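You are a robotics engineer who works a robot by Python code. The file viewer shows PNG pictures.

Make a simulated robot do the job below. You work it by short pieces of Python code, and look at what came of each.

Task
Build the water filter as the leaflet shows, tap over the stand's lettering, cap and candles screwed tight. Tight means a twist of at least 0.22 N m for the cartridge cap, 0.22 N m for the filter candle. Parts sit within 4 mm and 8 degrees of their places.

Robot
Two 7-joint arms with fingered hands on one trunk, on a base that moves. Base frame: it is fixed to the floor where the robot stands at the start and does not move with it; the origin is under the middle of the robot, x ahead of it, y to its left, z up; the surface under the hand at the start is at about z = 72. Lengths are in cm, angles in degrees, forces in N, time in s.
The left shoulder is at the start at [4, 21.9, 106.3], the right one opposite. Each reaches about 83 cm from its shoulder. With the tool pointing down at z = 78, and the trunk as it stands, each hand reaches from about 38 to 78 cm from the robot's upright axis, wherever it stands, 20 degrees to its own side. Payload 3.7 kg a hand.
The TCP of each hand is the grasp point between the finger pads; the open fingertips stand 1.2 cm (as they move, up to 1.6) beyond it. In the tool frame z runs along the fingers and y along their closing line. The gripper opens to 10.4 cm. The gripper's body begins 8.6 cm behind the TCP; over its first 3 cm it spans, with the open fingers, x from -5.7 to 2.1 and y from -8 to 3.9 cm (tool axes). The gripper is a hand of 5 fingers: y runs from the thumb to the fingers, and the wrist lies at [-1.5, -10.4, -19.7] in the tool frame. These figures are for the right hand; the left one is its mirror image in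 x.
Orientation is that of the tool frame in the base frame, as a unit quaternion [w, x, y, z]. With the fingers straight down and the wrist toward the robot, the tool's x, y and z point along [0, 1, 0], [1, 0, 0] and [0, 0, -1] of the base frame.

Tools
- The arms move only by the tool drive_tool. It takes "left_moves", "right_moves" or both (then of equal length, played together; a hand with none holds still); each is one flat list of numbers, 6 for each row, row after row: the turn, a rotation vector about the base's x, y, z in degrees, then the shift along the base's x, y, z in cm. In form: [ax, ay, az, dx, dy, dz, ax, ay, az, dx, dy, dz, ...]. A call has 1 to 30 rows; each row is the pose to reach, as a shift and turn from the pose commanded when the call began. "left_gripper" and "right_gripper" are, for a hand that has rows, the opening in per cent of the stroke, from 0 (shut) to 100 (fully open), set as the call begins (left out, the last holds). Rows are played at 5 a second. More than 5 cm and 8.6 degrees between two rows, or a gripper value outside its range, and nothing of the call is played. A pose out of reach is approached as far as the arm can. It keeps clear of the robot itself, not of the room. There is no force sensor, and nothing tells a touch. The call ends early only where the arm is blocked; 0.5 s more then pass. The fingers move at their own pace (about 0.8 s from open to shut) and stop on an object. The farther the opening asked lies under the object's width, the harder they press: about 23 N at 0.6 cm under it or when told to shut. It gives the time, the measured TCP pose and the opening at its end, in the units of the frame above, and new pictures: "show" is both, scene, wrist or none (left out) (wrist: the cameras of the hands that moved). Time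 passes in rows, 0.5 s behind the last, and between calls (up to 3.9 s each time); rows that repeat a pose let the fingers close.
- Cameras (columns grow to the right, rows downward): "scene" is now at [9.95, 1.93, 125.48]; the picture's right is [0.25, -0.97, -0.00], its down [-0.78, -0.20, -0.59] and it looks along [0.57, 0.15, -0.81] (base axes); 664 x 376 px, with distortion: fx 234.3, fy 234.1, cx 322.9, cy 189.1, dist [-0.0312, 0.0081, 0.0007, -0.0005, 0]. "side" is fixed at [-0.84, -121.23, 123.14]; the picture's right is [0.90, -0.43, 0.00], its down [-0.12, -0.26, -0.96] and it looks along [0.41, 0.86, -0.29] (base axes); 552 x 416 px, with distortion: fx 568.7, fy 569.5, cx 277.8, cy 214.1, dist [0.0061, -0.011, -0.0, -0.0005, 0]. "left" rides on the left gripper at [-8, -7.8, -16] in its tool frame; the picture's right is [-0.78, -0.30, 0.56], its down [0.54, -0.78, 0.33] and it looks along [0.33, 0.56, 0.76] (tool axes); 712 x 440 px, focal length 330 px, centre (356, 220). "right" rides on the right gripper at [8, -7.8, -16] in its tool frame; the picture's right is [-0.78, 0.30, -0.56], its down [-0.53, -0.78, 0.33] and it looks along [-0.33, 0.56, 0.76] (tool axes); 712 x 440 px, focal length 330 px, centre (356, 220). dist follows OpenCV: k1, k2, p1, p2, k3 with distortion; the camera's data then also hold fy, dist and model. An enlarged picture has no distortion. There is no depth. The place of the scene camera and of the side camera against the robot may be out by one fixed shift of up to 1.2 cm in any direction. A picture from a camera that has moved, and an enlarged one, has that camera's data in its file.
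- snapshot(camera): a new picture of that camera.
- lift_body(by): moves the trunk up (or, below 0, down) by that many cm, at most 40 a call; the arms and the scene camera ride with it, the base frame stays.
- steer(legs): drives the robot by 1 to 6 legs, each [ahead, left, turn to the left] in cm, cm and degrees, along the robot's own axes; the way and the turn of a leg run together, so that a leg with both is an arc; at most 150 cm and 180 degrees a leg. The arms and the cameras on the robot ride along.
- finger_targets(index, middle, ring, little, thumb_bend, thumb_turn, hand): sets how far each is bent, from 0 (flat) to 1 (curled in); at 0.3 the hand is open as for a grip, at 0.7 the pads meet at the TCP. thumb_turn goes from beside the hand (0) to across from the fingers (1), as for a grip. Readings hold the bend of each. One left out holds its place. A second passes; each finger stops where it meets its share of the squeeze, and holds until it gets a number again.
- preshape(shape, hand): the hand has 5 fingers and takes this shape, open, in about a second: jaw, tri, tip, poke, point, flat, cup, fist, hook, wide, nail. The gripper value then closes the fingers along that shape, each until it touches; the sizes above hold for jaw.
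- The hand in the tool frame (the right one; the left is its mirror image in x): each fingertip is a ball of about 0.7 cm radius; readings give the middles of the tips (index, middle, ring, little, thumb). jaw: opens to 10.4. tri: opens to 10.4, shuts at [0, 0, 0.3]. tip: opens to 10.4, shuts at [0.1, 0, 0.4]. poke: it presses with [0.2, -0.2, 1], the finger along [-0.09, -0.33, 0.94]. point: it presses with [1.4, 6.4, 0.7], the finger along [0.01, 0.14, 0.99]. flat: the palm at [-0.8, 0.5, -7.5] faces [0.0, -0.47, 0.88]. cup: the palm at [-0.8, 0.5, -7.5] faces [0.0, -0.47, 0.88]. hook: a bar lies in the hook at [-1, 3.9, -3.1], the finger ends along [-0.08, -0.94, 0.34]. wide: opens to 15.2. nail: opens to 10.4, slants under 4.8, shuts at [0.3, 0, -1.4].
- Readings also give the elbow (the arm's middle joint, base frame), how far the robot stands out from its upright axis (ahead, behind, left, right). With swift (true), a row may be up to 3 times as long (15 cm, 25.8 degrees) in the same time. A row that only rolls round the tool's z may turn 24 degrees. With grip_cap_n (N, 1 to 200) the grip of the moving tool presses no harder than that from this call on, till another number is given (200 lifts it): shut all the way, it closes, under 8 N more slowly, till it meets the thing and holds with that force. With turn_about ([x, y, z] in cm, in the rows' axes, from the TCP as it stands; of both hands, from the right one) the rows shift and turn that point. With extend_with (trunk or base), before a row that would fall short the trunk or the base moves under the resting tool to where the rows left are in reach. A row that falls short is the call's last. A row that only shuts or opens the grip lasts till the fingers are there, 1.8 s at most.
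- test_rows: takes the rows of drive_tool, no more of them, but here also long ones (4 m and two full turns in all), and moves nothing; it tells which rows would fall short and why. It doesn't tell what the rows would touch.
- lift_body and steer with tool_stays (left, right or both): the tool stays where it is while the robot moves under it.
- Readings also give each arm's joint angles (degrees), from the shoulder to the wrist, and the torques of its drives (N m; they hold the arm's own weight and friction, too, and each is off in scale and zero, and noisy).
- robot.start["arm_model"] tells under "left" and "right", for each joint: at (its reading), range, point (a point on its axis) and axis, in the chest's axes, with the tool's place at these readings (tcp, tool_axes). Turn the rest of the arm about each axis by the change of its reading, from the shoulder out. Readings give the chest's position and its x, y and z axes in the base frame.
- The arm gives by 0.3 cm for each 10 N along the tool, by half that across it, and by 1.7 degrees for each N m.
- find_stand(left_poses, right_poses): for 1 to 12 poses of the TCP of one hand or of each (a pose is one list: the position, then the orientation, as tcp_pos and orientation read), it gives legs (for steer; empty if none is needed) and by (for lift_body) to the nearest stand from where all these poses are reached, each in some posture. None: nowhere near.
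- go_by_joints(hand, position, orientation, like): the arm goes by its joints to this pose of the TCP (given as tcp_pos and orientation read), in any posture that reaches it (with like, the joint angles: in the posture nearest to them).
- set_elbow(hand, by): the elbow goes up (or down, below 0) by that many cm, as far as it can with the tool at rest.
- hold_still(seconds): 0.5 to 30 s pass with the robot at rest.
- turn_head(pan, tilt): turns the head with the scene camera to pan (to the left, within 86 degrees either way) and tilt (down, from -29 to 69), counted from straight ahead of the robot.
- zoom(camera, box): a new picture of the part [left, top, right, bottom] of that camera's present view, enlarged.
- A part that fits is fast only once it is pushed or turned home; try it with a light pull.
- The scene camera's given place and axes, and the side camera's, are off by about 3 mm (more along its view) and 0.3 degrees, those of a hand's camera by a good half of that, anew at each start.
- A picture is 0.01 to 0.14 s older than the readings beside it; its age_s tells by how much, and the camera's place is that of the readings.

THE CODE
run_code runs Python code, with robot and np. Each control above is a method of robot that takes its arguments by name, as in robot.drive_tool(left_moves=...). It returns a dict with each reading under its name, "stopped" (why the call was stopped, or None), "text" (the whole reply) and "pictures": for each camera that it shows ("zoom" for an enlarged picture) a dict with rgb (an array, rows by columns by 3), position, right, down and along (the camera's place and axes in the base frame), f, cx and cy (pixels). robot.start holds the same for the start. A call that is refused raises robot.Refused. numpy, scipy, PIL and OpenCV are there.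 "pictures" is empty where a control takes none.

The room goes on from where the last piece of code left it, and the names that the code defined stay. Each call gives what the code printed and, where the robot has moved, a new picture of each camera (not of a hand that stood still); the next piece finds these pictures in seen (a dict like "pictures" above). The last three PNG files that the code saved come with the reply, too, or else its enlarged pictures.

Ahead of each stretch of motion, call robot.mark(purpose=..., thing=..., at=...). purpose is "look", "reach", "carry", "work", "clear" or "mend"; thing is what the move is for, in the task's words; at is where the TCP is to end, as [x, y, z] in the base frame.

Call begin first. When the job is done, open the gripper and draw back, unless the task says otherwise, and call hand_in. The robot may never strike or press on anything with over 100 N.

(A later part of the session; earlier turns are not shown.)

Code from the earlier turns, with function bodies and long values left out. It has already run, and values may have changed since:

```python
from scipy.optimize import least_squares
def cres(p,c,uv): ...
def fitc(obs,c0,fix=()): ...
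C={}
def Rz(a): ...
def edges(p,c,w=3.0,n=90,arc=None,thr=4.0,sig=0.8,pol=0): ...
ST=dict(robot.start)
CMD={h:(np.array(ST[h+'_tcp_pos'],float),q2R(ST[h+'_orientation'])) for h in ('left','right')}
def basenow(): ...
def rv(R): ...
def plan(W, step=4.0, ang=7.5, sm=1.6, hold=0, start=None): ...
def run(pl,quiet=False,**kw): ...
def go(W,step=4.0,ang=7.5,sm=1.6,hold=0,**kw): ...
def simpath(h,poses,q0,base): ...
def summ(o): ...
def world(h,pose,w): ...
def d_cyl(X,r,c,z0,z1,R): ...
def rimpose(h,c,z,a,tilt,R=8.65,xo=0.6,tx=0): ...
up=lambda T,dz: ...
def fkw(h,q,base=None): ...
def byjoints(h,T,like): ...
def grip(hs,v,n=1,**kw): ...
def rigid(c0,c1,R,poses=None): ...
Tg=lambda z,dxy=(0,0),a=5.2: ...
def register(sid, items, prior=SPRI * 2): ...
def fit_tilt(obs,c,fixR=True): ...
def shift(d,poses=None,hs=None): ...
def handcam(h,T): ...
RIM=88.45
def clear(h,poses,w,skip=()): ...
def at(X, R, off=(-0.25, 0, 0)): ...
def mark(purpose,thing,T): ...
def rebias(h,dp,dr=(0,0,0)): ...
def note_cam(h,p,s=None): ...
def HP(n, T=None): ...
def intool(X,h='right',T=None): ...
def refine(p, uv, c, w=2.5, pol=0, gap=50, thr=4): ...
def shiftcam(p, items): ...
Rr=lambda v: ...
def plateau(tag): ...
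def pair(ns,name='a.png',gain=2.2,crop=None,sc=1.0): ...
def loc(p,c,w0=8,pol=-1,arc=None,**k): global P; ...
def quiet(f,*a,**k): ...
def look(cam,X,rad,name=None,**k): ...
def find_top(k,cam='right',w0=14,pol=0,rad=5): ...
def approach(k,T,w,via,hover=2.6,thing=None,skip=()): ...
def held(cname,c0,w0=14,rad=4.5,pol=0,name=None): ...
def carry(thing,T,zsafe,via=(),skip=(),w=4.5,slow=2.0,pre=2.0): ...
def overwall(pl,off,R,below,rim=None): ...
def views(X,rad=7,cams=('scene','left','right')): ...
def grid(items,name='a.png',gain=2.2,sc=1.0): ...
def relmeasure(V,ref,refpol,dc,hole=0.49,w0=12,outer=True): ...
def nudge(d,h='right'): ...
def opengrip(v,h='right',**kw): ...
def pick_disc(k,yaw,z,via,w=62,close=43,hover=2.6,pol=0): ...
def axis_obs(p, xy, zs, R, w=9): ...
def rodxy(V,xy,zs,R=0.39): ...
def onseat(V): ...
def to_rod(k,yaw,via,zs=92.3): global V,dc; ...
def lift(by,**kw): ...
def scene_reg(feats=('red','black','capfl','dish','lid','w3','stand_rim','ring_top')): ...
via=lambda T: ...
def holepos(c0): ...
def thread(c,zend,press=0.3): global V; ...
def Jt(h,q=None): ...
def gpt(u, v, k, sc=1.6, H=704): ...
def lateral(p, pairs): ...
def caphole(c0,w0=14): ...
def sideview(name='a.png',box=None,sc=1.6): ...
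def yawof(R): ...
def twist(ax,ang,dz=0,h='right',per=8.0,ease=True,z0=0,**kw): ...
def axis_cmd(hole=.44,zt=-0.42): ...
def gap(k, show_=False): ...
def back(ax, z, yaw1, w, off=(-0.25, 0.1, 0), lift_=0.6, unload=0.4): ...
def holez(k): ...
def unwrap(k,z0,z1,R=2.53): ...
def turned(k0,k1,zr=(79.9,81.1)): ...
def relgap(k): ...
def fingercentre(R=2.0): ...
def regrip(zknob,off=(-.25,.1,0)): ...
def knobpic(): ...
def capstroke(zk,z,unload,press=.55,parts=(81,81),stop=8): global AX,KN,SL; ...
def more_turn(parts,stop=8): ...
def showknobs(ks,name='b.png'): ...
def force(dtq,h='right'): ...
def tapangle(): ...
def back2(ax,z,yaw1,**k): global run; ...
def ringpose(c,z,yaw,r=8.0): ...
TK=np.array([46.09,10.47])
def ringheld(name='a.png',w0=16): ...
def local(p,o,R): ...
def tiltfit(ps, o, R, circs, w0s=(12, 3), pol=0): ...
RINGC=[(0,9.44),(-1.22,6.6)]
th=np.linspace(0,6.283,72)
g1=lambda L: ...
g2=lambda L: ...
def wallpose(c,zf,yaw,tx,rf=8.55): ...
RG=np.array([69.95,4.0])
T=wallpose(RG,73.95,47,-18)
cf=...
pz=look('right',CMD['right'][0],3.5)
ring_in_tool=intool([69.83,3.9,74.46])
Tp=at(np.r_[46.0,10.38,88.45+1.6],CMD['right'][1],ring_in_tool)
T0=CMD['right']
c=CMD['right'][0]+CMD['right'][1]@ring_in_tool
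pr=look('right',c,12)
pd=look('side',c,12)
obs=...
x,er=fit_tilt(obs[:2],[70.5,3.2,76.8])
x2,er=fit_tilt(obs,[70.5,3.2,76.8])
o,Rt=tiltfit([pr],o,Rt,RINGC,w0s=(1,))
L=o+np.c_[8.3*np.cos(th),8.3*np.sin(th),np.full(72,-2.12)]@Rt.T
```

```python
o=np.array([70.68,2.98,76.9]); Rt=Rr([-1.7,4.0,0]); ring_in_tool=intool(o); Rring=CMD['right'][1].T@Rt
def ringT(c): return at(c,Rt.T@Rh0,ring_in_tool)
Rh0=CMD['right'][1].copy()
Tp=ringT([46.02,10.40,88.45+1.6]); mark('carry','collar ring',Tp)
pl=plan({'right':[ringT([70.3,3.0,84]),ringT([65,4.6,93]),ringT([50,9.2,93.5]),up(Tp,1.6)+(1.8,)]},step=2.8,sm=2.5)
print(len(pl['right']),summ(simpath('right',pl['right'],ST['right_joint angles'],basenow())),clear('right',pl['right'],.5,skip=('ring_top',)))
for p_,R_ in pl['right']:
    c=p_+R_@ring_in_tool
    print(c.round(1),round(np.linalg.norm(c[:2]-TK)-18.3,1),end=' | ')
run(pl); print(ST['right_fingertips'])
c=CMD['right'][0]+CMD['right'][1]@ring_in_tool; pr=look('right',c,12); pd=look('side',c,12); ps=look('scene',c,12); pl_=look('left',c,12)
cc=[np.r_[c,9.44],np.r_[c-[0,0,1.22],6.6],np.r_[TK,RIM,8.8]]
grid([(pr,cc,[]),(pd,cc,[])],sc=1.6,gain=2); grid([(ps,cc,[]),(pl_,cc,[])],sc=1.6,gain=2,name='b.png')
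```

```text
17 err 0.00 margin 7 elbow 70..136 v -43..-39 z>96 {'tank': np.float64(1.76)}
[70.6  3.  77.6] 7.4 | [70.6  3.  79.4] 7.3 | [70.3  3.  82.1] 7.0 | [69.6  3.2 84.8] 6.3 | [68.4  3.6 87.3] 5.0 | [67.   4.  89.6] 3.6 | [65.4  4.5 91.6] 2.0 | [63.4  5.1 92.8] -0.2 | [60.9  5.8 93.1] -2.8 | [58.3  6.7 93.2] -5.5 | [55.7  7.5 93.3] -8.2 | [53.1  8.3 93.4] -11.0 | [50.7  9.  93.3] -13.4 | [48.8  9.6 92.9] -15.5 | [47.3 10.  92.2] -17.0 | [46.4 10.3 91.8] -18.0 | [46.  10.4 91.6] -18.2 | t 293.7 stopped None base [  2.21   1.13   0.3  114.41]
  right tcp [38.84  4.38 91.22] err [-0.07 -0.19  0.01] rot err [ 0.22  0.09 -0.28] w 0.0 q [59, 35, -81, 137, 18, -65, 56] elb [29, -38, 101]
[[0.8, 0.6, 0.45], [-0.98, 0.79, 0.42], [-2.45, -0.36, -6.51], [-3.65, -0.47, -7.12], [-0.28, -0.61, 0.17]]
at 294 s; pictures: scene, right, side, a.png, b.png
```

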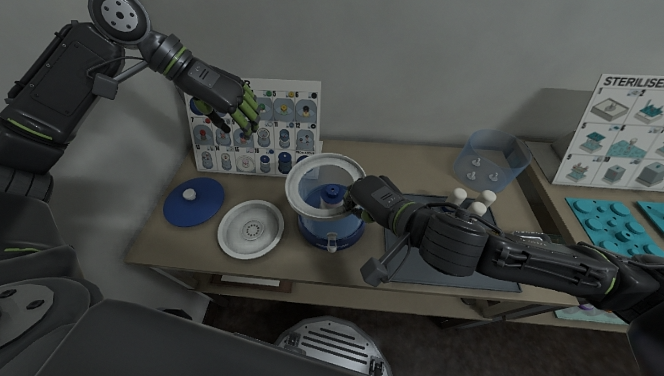

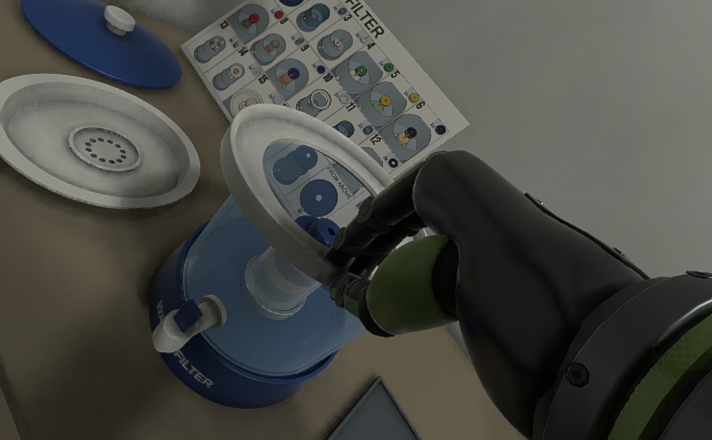

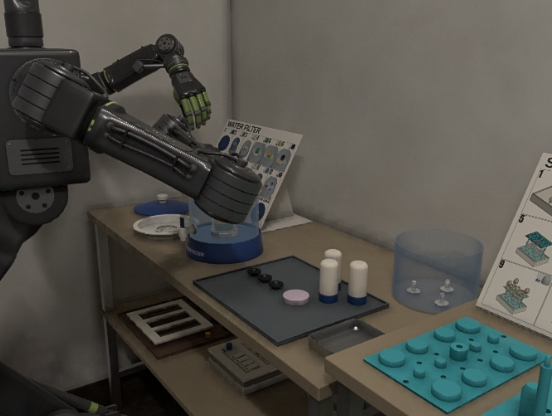

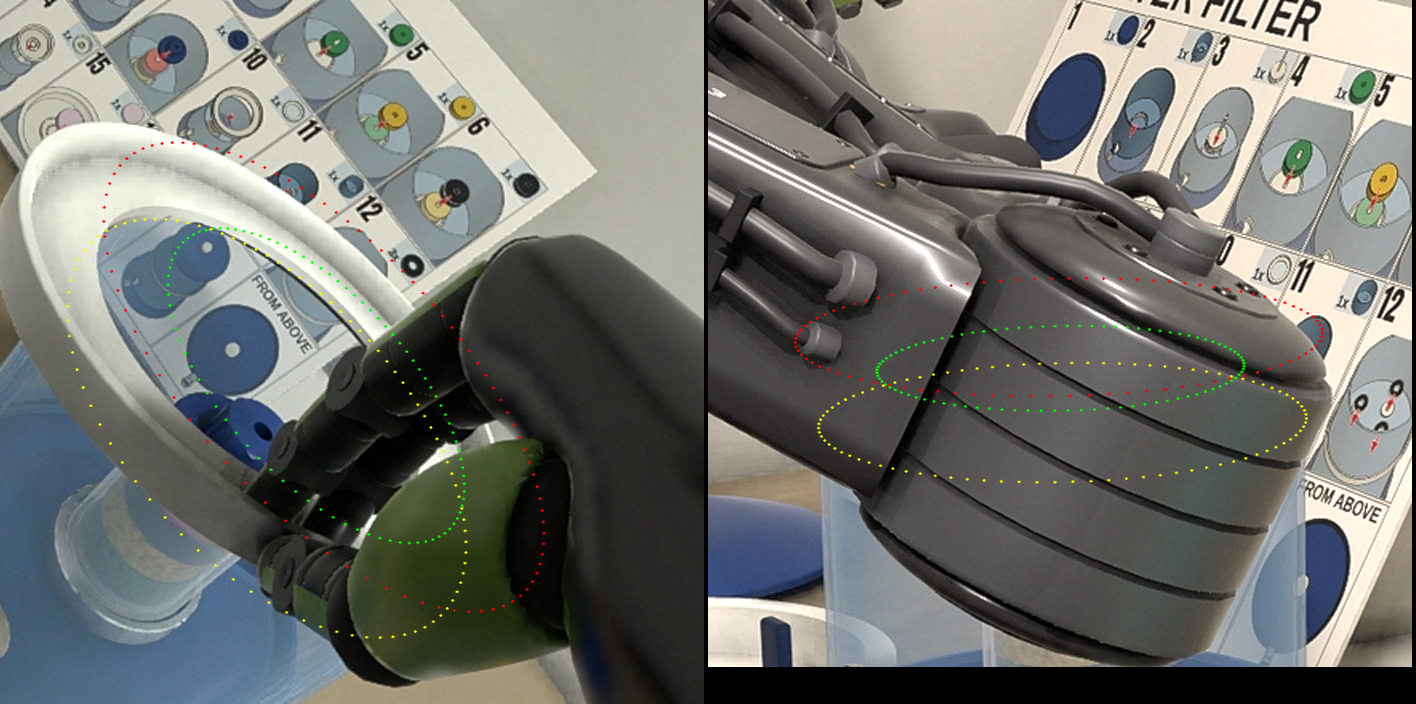

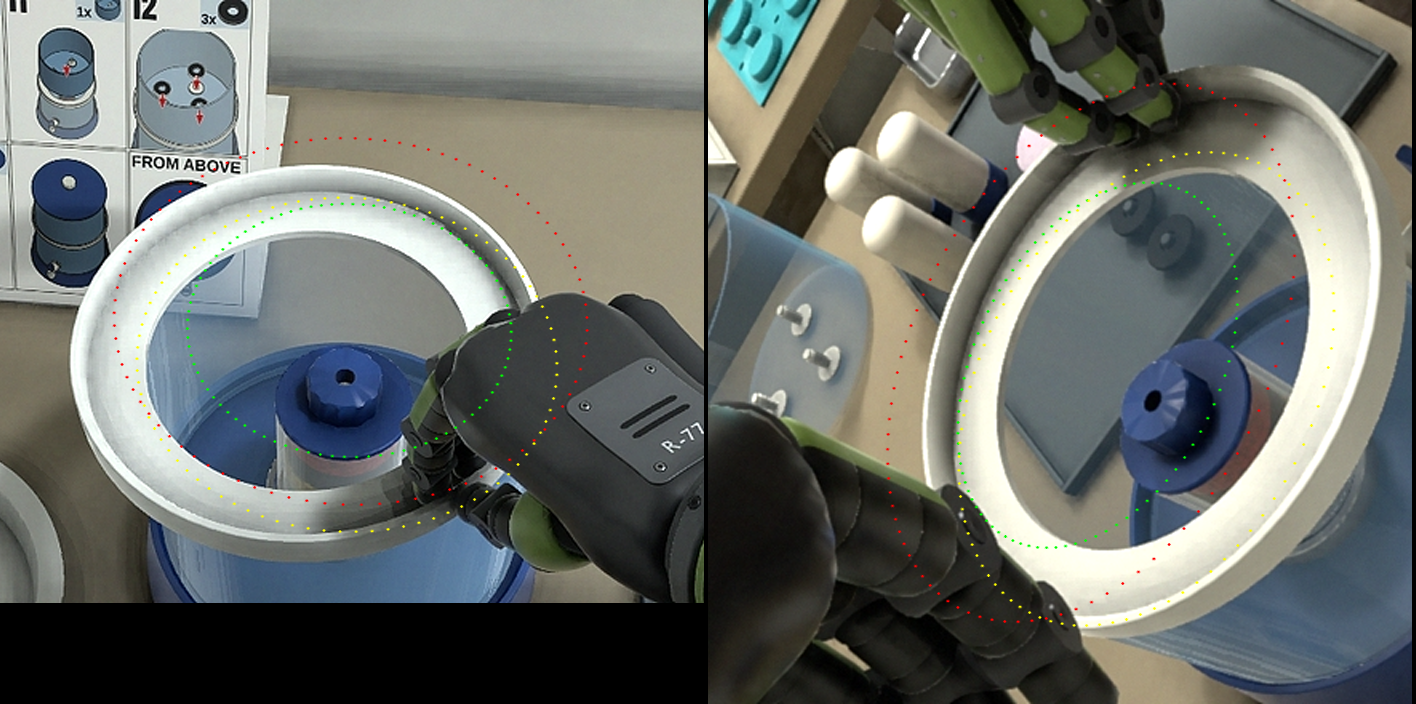

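```python
gs=lambda L:(np.array(L,float)+[179,0])/1.6
gl=lambda L:(np.array(L,float)+[217-708,0])/1.6
obs=[(ps,gs([(70,355),(100,270),(200,192),(335,165),(440,187),(510,250),(535,298)]),0,9.44),(ps,gs([(145,365),(180,290),(250,243),(320,231),(400,248),(465,315),(160,430),(230,478),(310,491)]),-1.22,6.6),
 (pl_,gl([(1240,67),(1300,85),(1355,145),(1382,250),(1365,370),(1300,490),(1200,590),(923,440),(940,320),(1000,200)]),0,9.44),(pl_,gl([(1220,172),(1285,200),(1308,290),(1280,400),(1200,500),(1090,549),(1020,510),(998,420),(1030,300),(1100,215)]),-1.22,6.6),
 (pr,g1([(105,122),(45,140),(20,200),(200,145),(300,205),(410,300)]),0,9.44)]
x,er=fit_tilt(obs,[44.5,12,91]); print(x,er)
def tiltfit2(ps_,o,R,circs,w=2.5,it=2,pol=0):
    for k in range(it):
        obs=[]
        for p in ps_:
            for dz,r in circs:
                e=edges(local(p,o,R),np.array([0,0,dz,r]),w=w if k==0 else 2,n=72,pol=pol,thr=4)
                if len(e)>7: obs.append((p,e,dz,r))
        def f(v): 
            Rr_=Rr([v[3],v[4],0]); return np.concatenate([cres(local(p,v[:3],Rr_),np.array([0,0,dz,r]),e) for p,e,dz,r in obs])
        s=least_squares(f,np.r_[o,rv(R)[:2]],loss='soft_l1',f_scale=.6); o=s.x[:3]; R=Rr([s.x[3],s.x[4],0])
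    print('  fit',o,'tilt',s.x[3:],'n',[len(x[1]) for x in obs],'rms',round(float(np.sqrt(np.mean(s.fun**2))),2)); return o,R
o,Rt=tiltfit2([ps,pl_,pr],x[:3],Rr([x[3],x[4],0]),RINGC,w=3.5)
for p in (ps,pl_,pr): tiltfit2([p],o,Rt,RINGC)
L=o+np.c_[8.3*np.cos(th),8.3*np.sin(th),np.full(72,-2.12)]@Rt.T; print('lowest lip',L[:,2].min(),'tilt',np.linalg.norm(rv(Rt)))
cl=[[0,0,0,9.44],[0,0,-1.22,6.6]]
grid([(local(p,o,Rt),cl,[]) for p in (ps,pl_,pr)],sc=1.3,gain=1.8)
for t in np.array(ST['right_fingertips'])[[0,1,4]]:
    v=Rt.T@(CMD['right'][0]+CMD['right'][1]@t-o); print(v,np.linalg.norm(v[:2]))
```

```text
[44.33 11.79 91.23 -3.21 -1.19] 2.16
  fit [44.33 11.81 91.25] tilt [-3.19 -1.03] n [60, 55, 53, 71, 35, 34] rms 0.6
  fit [44.39 11.81 91.16] tilt [-2.95 -1.  ] n [60, 55] rms 0.37
  fit [44.28 11.94 91.37] tilt [-2.95 -0.87] n [53, 71] rms 0.28
  fit [44.48 11.88 91.22] tilt [-3.17 -0.93] n [47, 43] rms 0.57
lowest lip 88.64520805668428 tilt 3.3518356337414814
[-5.51 -6.14 -0.5 ] 8.256695462820915
[-4.1  -7.24 -0.43] 8.324306480651357
[-5.56 -7.77 -0.75] 9.557013464015462
at 294 s; pictures: a.png
```

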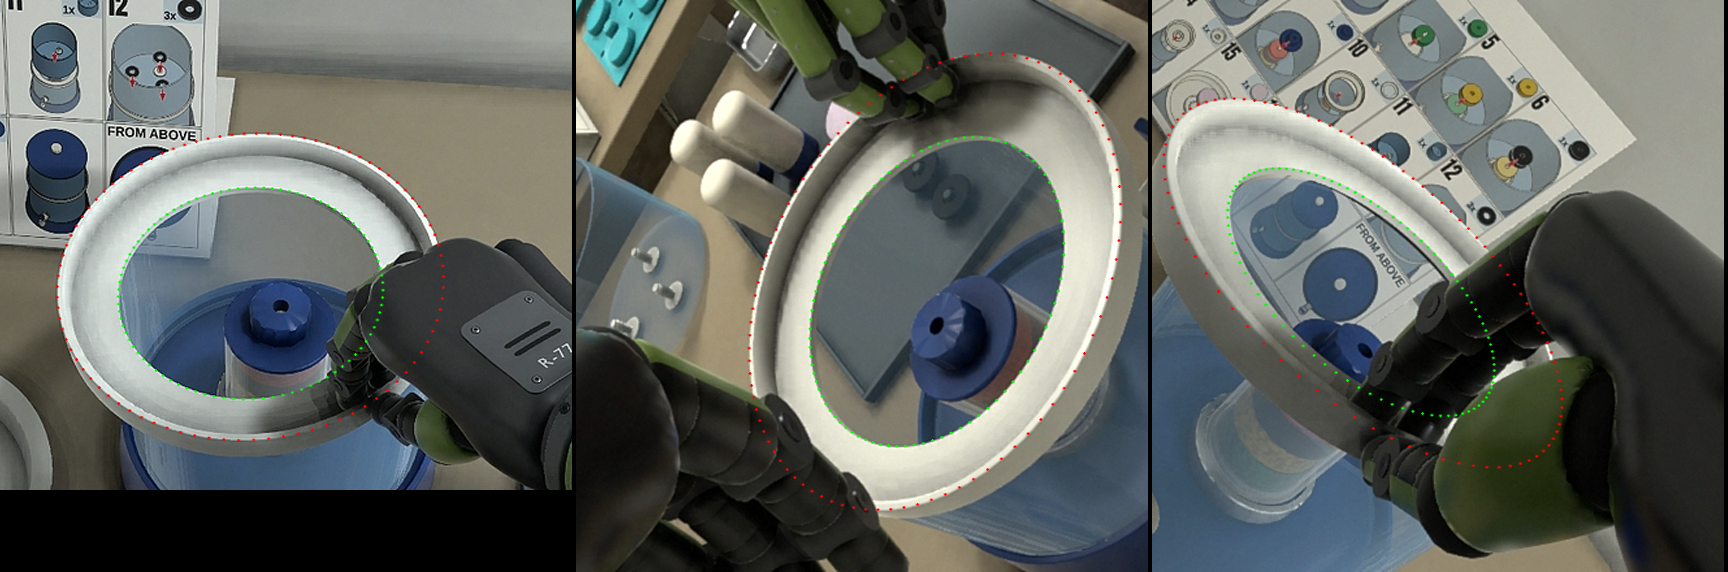

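```python
def ringmove(o,Rt,c,frac=1.0):
    Rc=Rr(-rv(Rt)*frac); return rigid(o,c,Rc,{'right':CMD['right']})['right']
def ringmeas(o,Rt,w0=10,cams=('scene','left'),name='a.png'):
    pics=[look(cm,o,12) for cm in cams]; os_=[]
    for p in pics:
        c0=np.array([0,0,-1.22,6.6]); e=quiet(loc,local(p,o,Rt),c0,w0=w0,pol=1); cf,er=fitc([(local(p,o,Rt),e)],c0,fix=(2,3)); os_.append(cf[:2])
    o=o+Rt@np.r_[np.mean(os_,0),0]; print(np.array(os_))
    o,Rt=tiltfit2(pics,o,Rt,RINGC,w=4,it=3)
    for p in pics: tiltfit2([p],o,Rt,RINGC)
    grid([(local(p,o,Rt),cl,[]) for p in pics],sc=1.6,gain=1.8,name=name); return o,Rt,pics
o=np.array([44.35,11.83,91.22]); Rt=Rr([-3.05,-.95,0]); c1=np.array([46.04,10.42,91.3])
T=ringmove(o,Rt,c1); go({'right':[T]},step=.7,ang=1.5); print(ST['right_fingertips'])
o,Rt,pics=ringmeas(c1,np.eye(3),w0=14)
```

```text
t 295.0 stopped None base [  2.17   0.99   0.3  114.4 ]
  right tcp [40.59  2.97 91.19] err [-0.01 -0.2   0.2 ] rot err [-0.    0.01 -0.1 ] w 0.01 q [59, 41, -80, 135, 20, -56, 56] elb [28, -40, 102]
[[0.8, 0.6, 0.45], [-0.98, 0.79, 0.42], [-2.45, -0.36, -6.51], [-3.65, -0.47, -7.12], [-0.27, -0.55, 0.18]]
[[ 0.35 -0.11]
 [ 0.32 -0.17]]
  fit [46.31 10.31 91.39] tilt [-0.55  0.5 ] n [60, 59, 49, 69] rms 0.48
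  fit [46.43 10.33 91.24] tilt [-0.28  0.25] n [60, 59] rms 0.4
  fit [46.26 10.43 91.5 ] tilt [-0.33  0.53] n [50, 67] rms 0.34
at 295 s; pictures: scene, right, side, a.png
```

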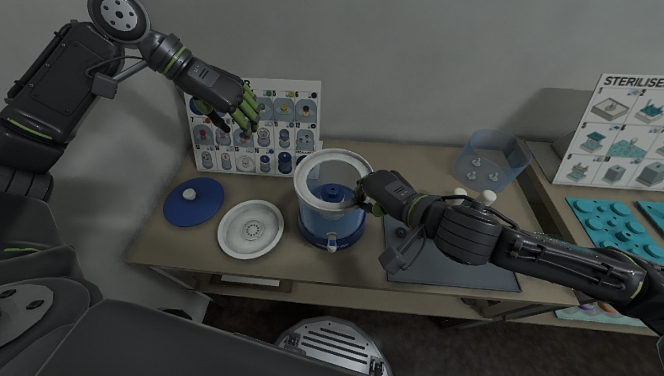

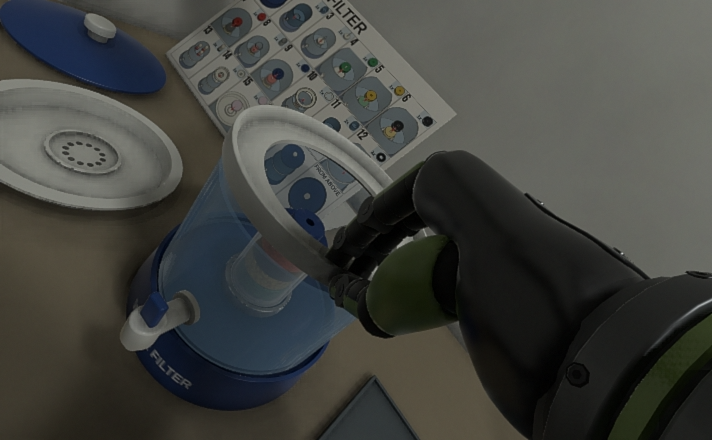

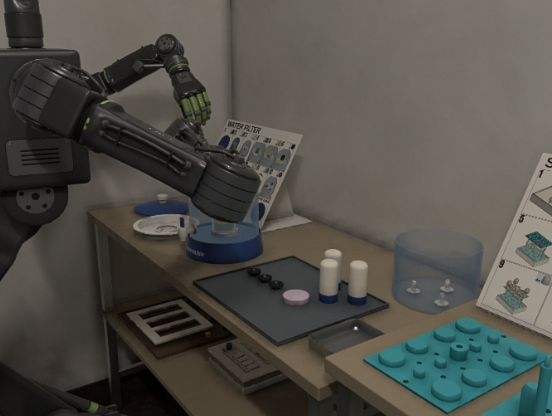

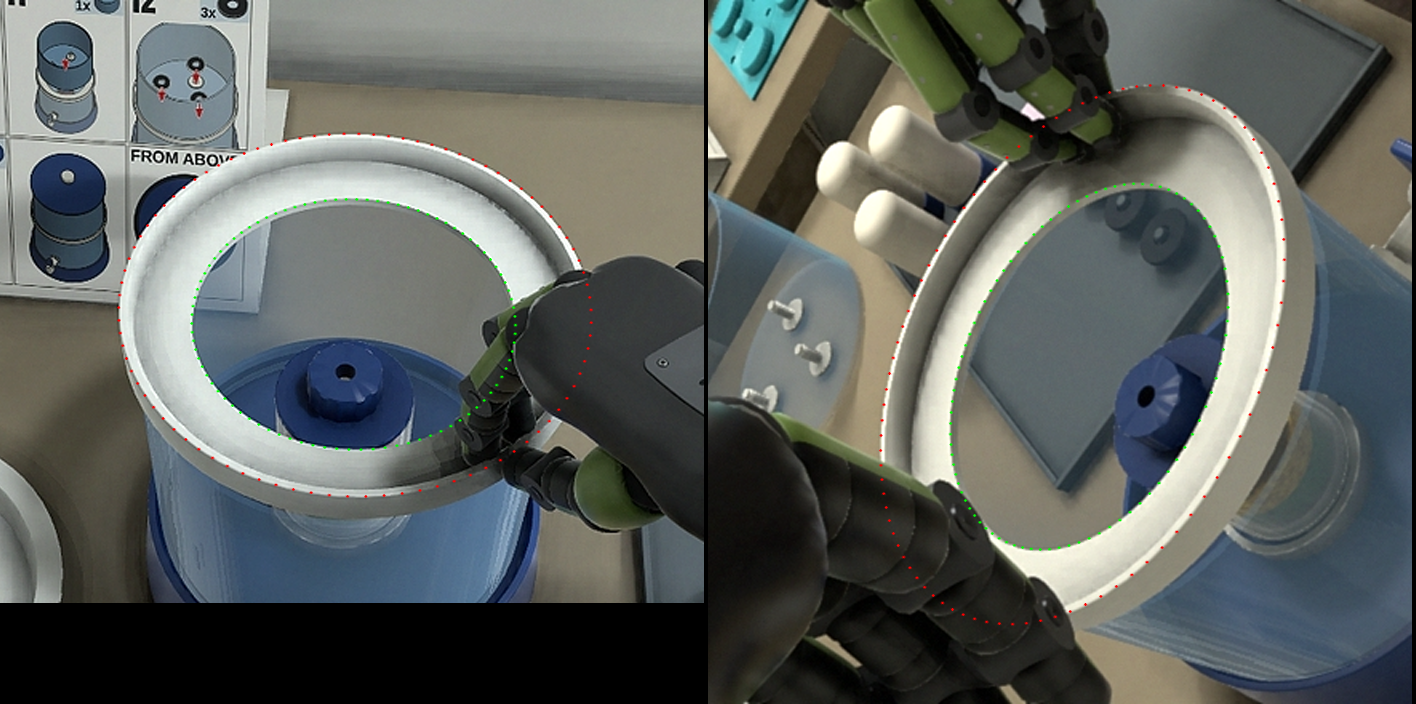

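```python
o=np.array([46.32,10.34,91.37]); Rt=Rr([-.4,.45,0])
T1=ringmove(o,Rt,[46.05,10.44,90.85]); T2=up(T1,-.8)
go({'right':[T1+(.35,),T2+(.3,)]},sm=1.0); print(ST['right_fingertips'])
o,Rt,pics=ringmeas(np.array([46.05,10.44,90.05]),np.eye(3),w0=8)
```

```text
t 296.5 stopped None base [  2.13   1.01   0.3  114.4 ]
  right tcp [40.22  3.21 89.86] err [-0.11 -0.07  0.28] rot err [ 0.06 -0.35 -0.15] w 0.01 q [56, 40, -81, 134, 16, -55, 56] elb [27, -40, 101]
[[0.8, 0.6, 0.45], [-1.06, 0.54, 0.26], [-2.45, -0.36, -6.51], [-3.65, -0.47, -7.12], [-0.08, -0.71, 0.22]]
[[ 0.81 -0.38]
 [ 0.48 -0.38]]
  fit [46.65 10.1  90.26] tilt [0.35 0.2 ] n [36, 16, 23, 23] rms 0.91
  fit [46.86 10.11 90.07] tilt [ 1.92 -0.6 ] n [39, 22] rms 0.86
  fit [46.6  10.27 90.43] tilt [0.7  0.26] n [23, 26] rms 0.9
at 297 s; pictures: scene, right, side, a.png
```

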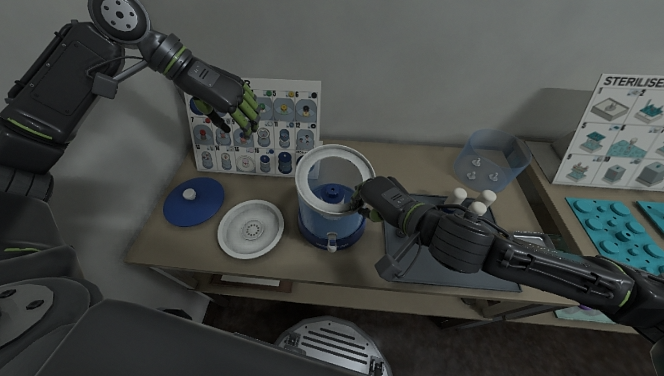

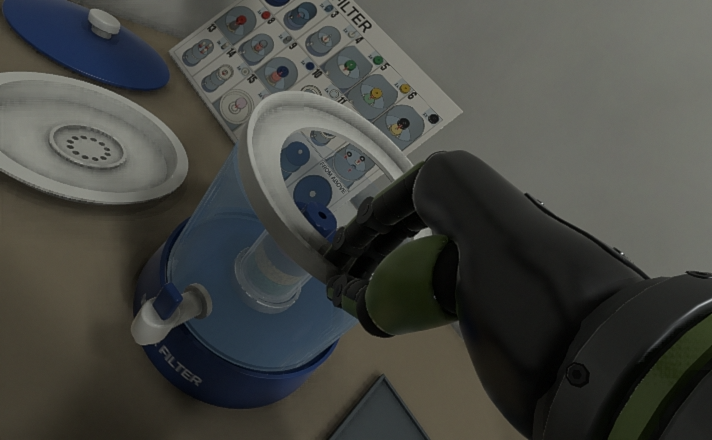

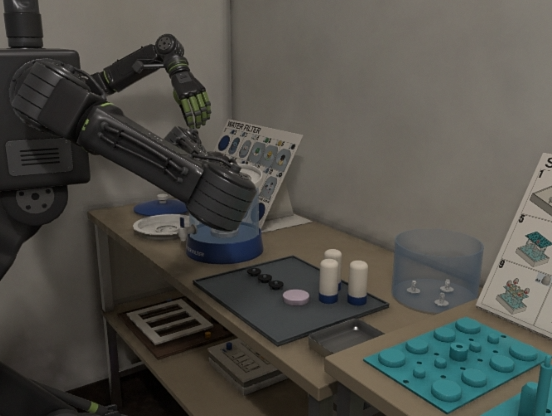

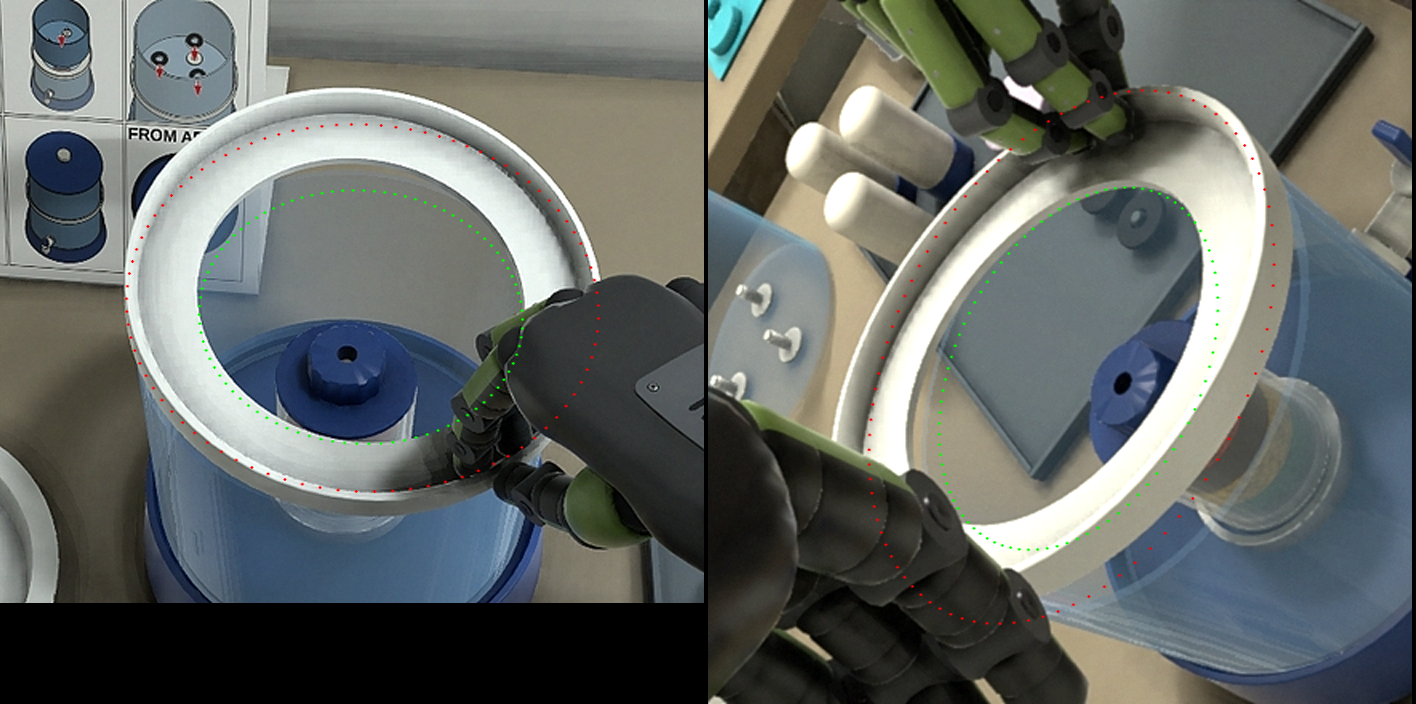

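```python
ps,pl_=pics
obs=[(ps,gs([(125,290),(150,185),(230,112),(340,87),(450,106),(550,180),(597,270)]),0,9.44),(ps,gs([(197,290),(225,215),(280,173),(350,158),(430,175),(495,230),(522,295),(215,365),(280,423),(360,442)]),-1.22,6.6),
 (pl_,gl([(1175,86),(1235,110),(1266,200),(1245,310),(1180,425),(1090,525),(1030,565),(833,425),(865,325),(940,215)]),0,9.44),(pl_,gl([(1135,180),(1185,202),(1203,265),(1180,360),(1110,455),(1040,508),(985,524),(906,440),(930,340),(1000,245),(1070,194)]),-1.22,6.6)]
x,er=fit_tilt(obs,[46.5,10.2,91]); print(x,er)
o,Rt=tiltfit2([ps,pl_],x[:3],Rr([x[3],x[4],0]),RINGC,w=3)
L=o+np.c_[8.3*np.cos(th),8.3*np.sin(th),np.full(72,-2.12)]@Rt.T; i=L[:,2].argmin(); print('lowest lip',L[i],np.linalg.norm(L[i,:2]-TK),np.degrees(th[i]),'tilt',np.linalg.norm(rv(Rt)),'lip centre',L.mean(0))
print(np.c_[np.degrees(th),L[:,2],np.linalg.norm(L[:,:2]-TK,axis=1)][::6])
pr=look('right',o,12)
grid([(local(p,o,Rt),cl+[[0,0,-2.12,8.3]],[]) for p in (ps,pl_,pr)],sc=1.3,gain=1.8)
pz=look('right',np.r_[TK+[-7,-2],88.5],5); pz2=look('left',np.r_[TK+[-4,7],88.5],7); grid([(pz,[np.r_[TK,RIM,8.8]],[]),(pz2,[np.r_[TK,RIM,8.8]],[])],sc=1.7,gain=2.4,name='b.png')
```

```text
[46.22  9.92 91.61  6.98 -6.82] 0.95
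  fit [46.29  9.89 91.55] tilt [ 6.59 -6.58] n [61, 68, 52, 65] rms 0.51
lowest lip [40.55  4.54 88.11] 8.115333512313377 223.09201180212162 tilt 9.31390449669589 lip centre [46.64 10.14 89.47]
[[  0.    90.4    8.69]
 [ 30.42  90.75   8.43]
 [ 60.84  90.75   8.14]
 [ 91.26  90.38   7.91]
 [121.69  89.76   7.78]
 [152.11  89.06   7.75]
 [182.53  88.46   7.82]
 [212.95  88.14   8.02]
 [243.37  88.18   8.32]
 [273.79  88.57   8.63]
 [304.22  89.2    8.82]
 [334.64  89.91   8.83]]
at 297 s; pictures: a.png, b.png
```

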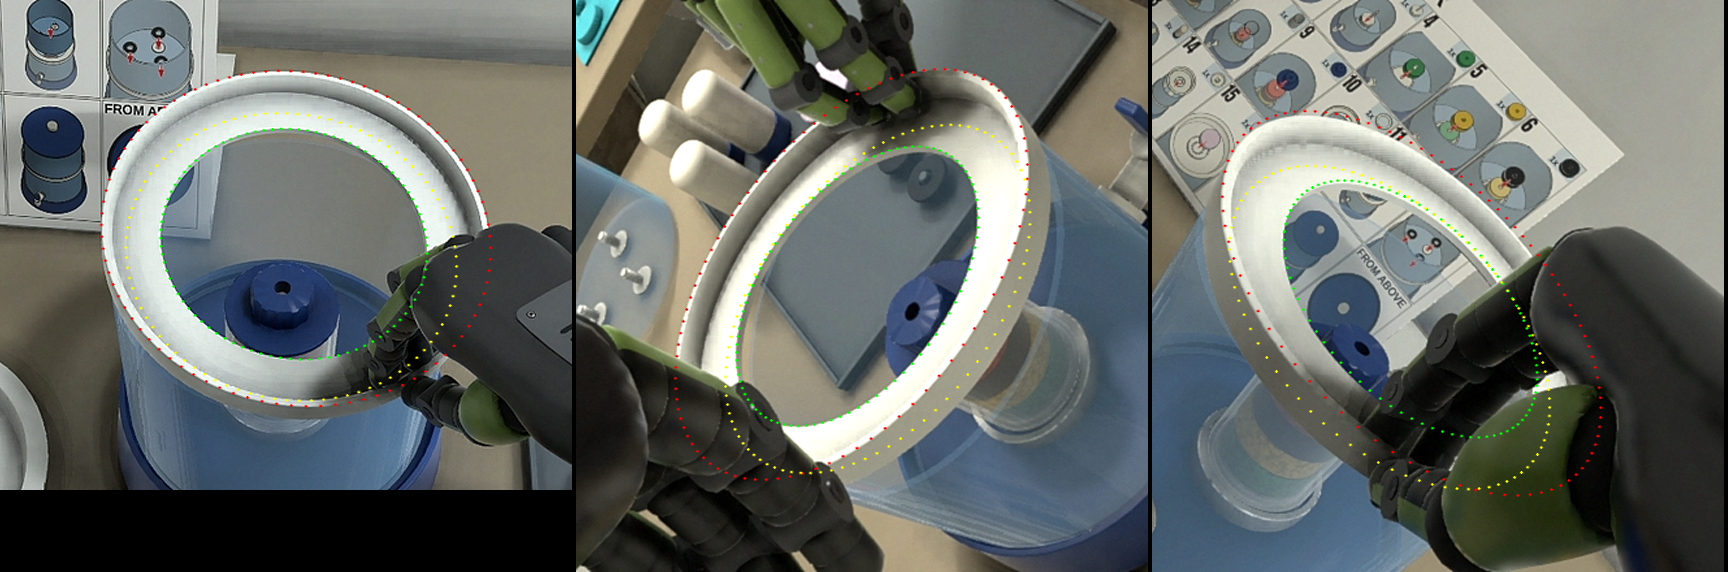

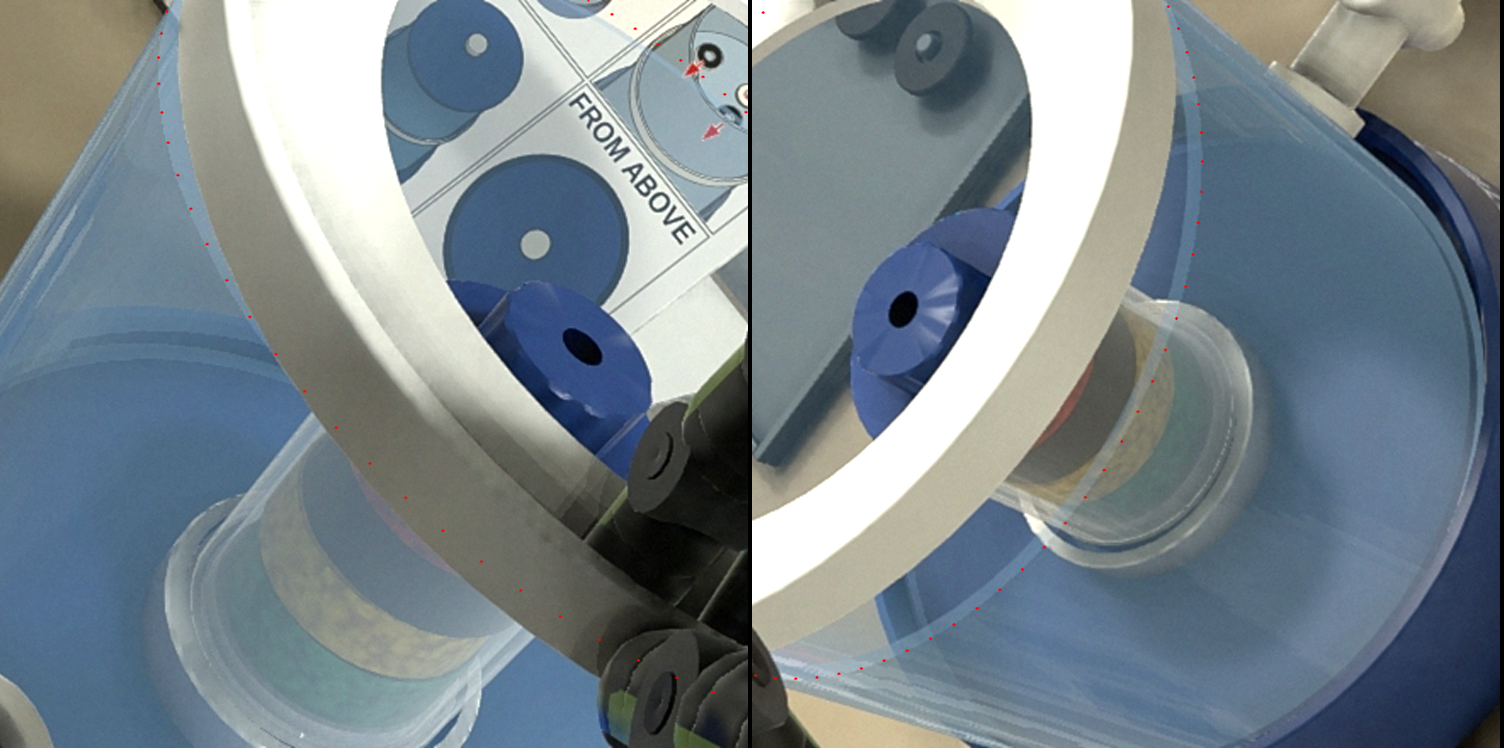

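```python
def pinchpt(): return CMD['right'][0]+CMD['right'][1]@np.array([0,0,.3])
u=np.array([np.cos(np.radians(44)),np.sin(np.radians(44)),0]); tg=np.array([u[1],-u[0],0])   # turning about tg lifts the far side
print(Rr(tg*5)@u)
g=pinchpt(); mark('mend','collar ring',nudge(-.5*u))
Ta=rigid(g,g,Rr(tg*5),{'right':CMD['right']})['right']
Tb=rigid(g,g-.2*u,Rz(4.5),{'right':Ta})['right']; Tc=(Tb[0]-.3*u+np.array([0,0,-.05]),Tb[1])
go({'right':[Ta,Tb,Tc+(.2,)]},ang=2.5,sm=1.0); print(ST['right_fingertips'])
ps=look('scene',o,12); pl_=look('left',o,12); pr=look('right',o,12)
grid([(local(p,o,Rt),cl,[]) for p in (ps,pl_)],sc=1.6,gain=1.8)
```

```text
[0.72 0.69 0.09]
t 298.1 stopped None base [  2.15   1.     0.3  114.4 ]
  right tcp [39.91  2.94 89.59] err [-0.05  0.03  0.08] rot err [ 0.06 -0.1  -0.46] w 0.0 q [53, 45, -81, 134, 11, -44, 55] elb [26, -42, 100]
[[0.8, 0.6, 0.45], [-0.95, 0.55, 0.32], [-2.45, -0.36, -6.51], [-3.65, -0.47, -7.12], [-0.03, -0.68, 0.17]]
at 298 s; pictures: scene, right, side, a.png
```

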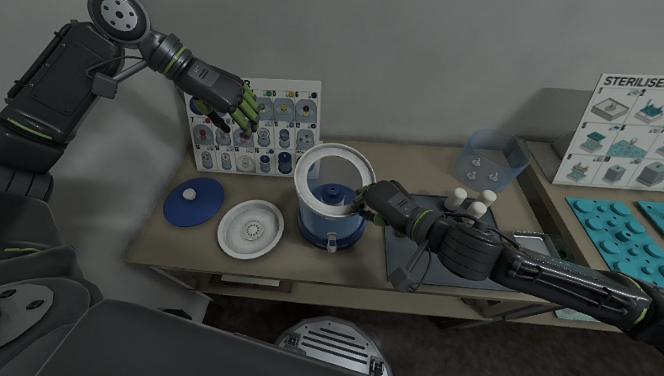

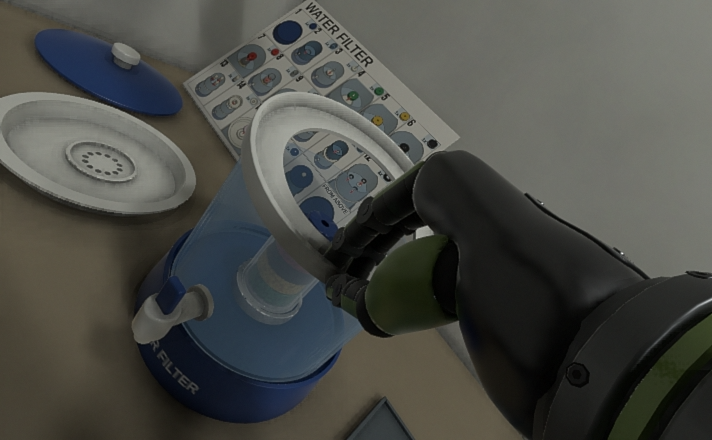

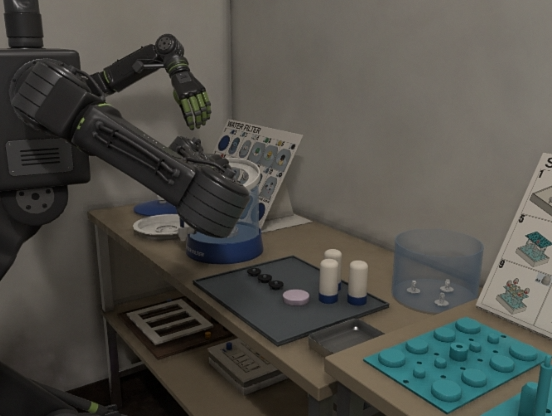

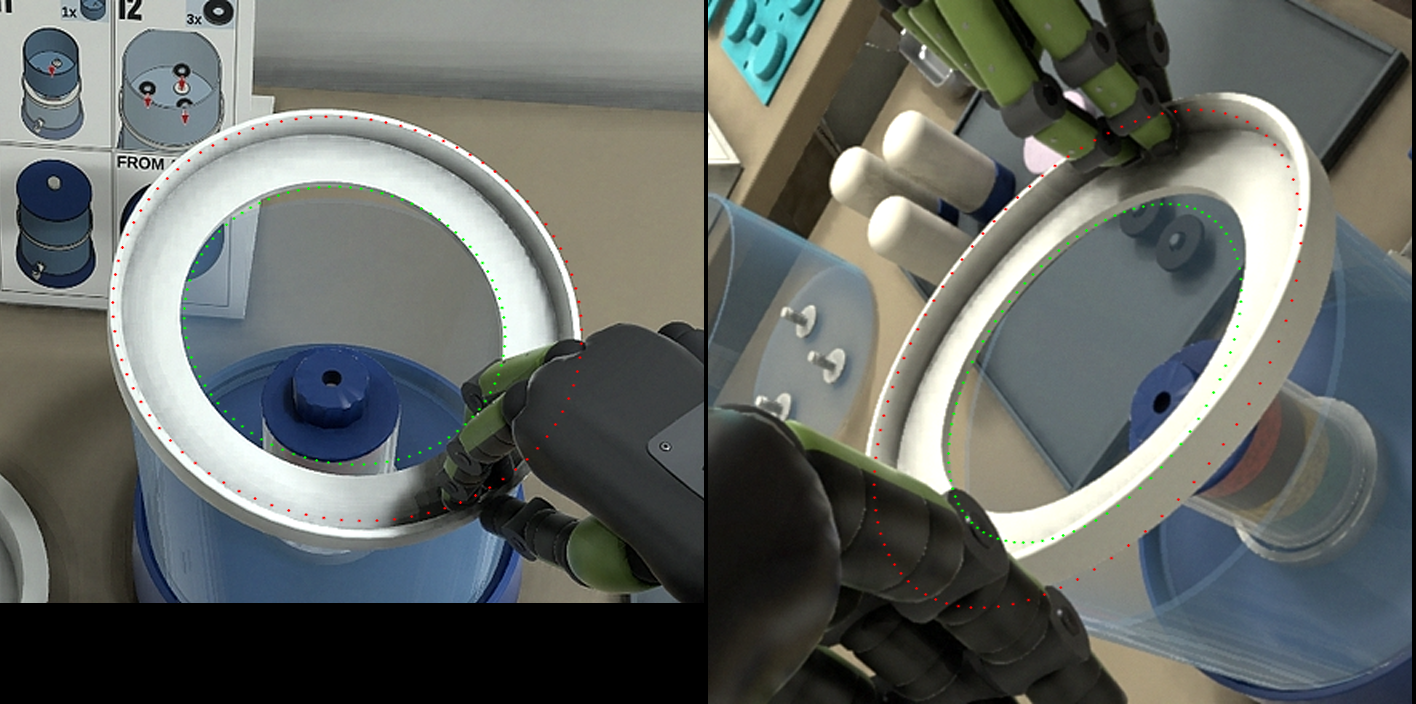

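```python
obs=[(ps,gs([(107,310),(135,205),(215,133),(320,110),(430,130),(530,205),(578,310)]),0,9.44),(ps,gs([(181,318),(207,240),(262,195),(330,181),(410,200),(475,255),(503,335),(200,392),(265,455),(345,476)]),-1.22,6.6),
 (pl_,gl([(1230,93),(1285,112),(1309,175),(1292,270),(1230,385),(1130,495),(1040,553),(870,440),(900,340),(985,225)]),0,9.44),(pl_,gl([(1192,186),(1232,202),(1246,250),(1222,335),(1150,435),(1075,492),(1005,512),(944,445),(970,350),(1040,260),(1120,203)]),-1.22,6.6)]
x,er=fit_tilt(obs,[45.5,9.9,92]); print(x,er)
o,Rt=tiltfit2([ps,pl_],x[:3],Rr([x[3],x[4],0]),RINGC,w=3)
def lipinfo(o,Rt):
    L=o+np.c_[8.3*np.cos(th),8.3*np.sin(th),np.full(72,-2.12)]@Rt.T; i=L[:,2].argmin(); m=L[:-1].mean(0); d=(m-L[i])[:2]; d/=np.linalg.norm(d)
    print('lowest lip',L[i],np.linalg.norm(L[i,:2]-TK),np.degrees(th[i]),'tilt',np.linalg.norm(rv(Rt)),'lip centre',m,'when levelled',L[i,:2]+8.3*d)
    print(np.c_[np.degrees(th),L[:,2],np.linalg.norm(L[:,:2]-TK,axis=1)][30:60:4])
lipinfo(o,Rt)
for p in (ps,pl_):
    e=quiet(loc,p,np.array([46.09,10.47,77.47,3.6]),w0=8,pol=-1); print('seat',fitc([(p,e)],[46.09,10.47,77.47,3.6],fix=(2,3)),len(e))
e=quiet(loc,pl_,np.r_[TK,RIM,8.8],w0=6,pol=0,arc=(40,150)); print('rim',fitc([(pl_,e)],np.r_[TK,RIM,8.8],fix=(2,3)),len(e))
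grid([(local(p,o,Rt),cl,[]) for p in (ps,pl_)],sc=1.6,gain=1.8)
```

```text
[45.44  9.74 92.23 10.87 -9.31] 1.04
  fit [45.48  9.71 92.19] tilt [11.06 -9.25] n [64, 68, 51, 68] rms 0.44
lowest lip [40.45  4.13 88.08] 8.4873071978904 228.16228479762438 tilt 14.412353389458614 lip centre [45.81 10.11 90.14] when levelled [45.99 10.31]
[[152.11  89.71   8.37]
 [172.39  89.04   8.46]
 [192.67  88.5    8.48]
 [212.95  88.17   8.49]
 [233.23  88.08   8.49]
 [253.51  88.24   8.5 ]
 [273.79  88.65   8.5 ]
 [294.08  89.23   8.47]]
seat (array([46.09, 10.42, 77.47,  3.6 ]), 0.29) 15
seat (array([46.05, 10.45, 77.47,  3.6 ]), 0.35) 42
rim (array([46.19, 10.12, 88.45,  8.8 ]), 0.32) 35
at 298 s; pictures: a.png
```

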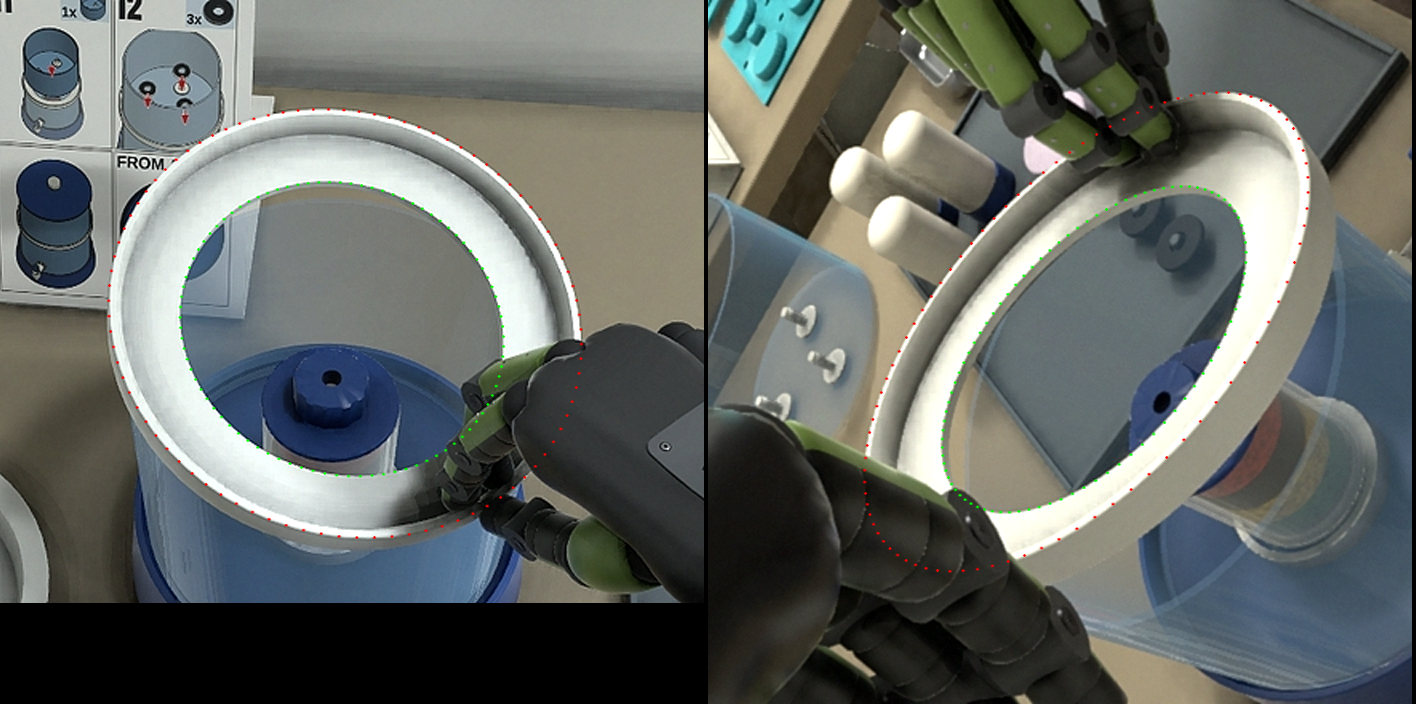

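```python
pv=np.array([40.45,4.13,88.08]); ax=-rv(Rt); mark('carry','collar ring',CMD['right'])
W=[rigid(pv,pv+np.array([0.02,0.02,-.08])*f,Rr(ax*1.04*f),{'right':CMD['right']})['right'] for f in (.33,.66,1)]
go({'right':W},ang=2.5,sm=1.5); print(ST['right_fingertips'])
o,Rt,pics=ringmeas(np.array([46.0,10.35,90.1]),np.eye(3),w0=8); lipinfo(o,Rt)
```

```text
t 300.9 stopped None base [  2.13   0.91   0.3  114.28]
  right tcp [40.28  3.14 89.87] err [ 0.03 -0.1   0.16] rot err [ 0.14 -0.23 -0.16] w 0.0 q [68, 38, -85, 130, 35, -56, 50] elb [31, -39, 105]
[[1.01, 0.49, 0.43], [-0.83, 0.53, 0.27], [-2.45, -0.36, -6.51], [-3.65, -0.47, -7.12], [0.03, -0.81, 0.3]]
[[-0.1   0.05]
 [-0.11 -0.01]]
  fit [45.81 10.38 90.15] tilt [ 0.1  -0.41] n [61, 56, 51, 70] rms 0.52
  fit [45.86 10.37 90.09] tilt [ 0.5  -0.42] n [60, 56] rms 0.45
  fit [45.76 10.52 90.29] tilt [ 0.39 -0.37] n [53, 70] rms 0.36
lowest lip [37.73  8.56 87.97] 8.57394470054553 192.67037382910505 tilt 0.4209265010726277 lip centre [45.83 10.38 88.03] when levelled [45.83 10.38]
[[152.11  87.98   8.49]
 [172.39  87.97   8.55]
 [192.67  87.97   8.57]
 [212.95  87.97   8.57]
 [233.23  87.98   8.53]
 [253.51  88.     8.46]
 [273.79  88.02   8.38]
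 [294.08  88.04   8.28]]
at 301 s; pictures: scene, right, side, a.png
```

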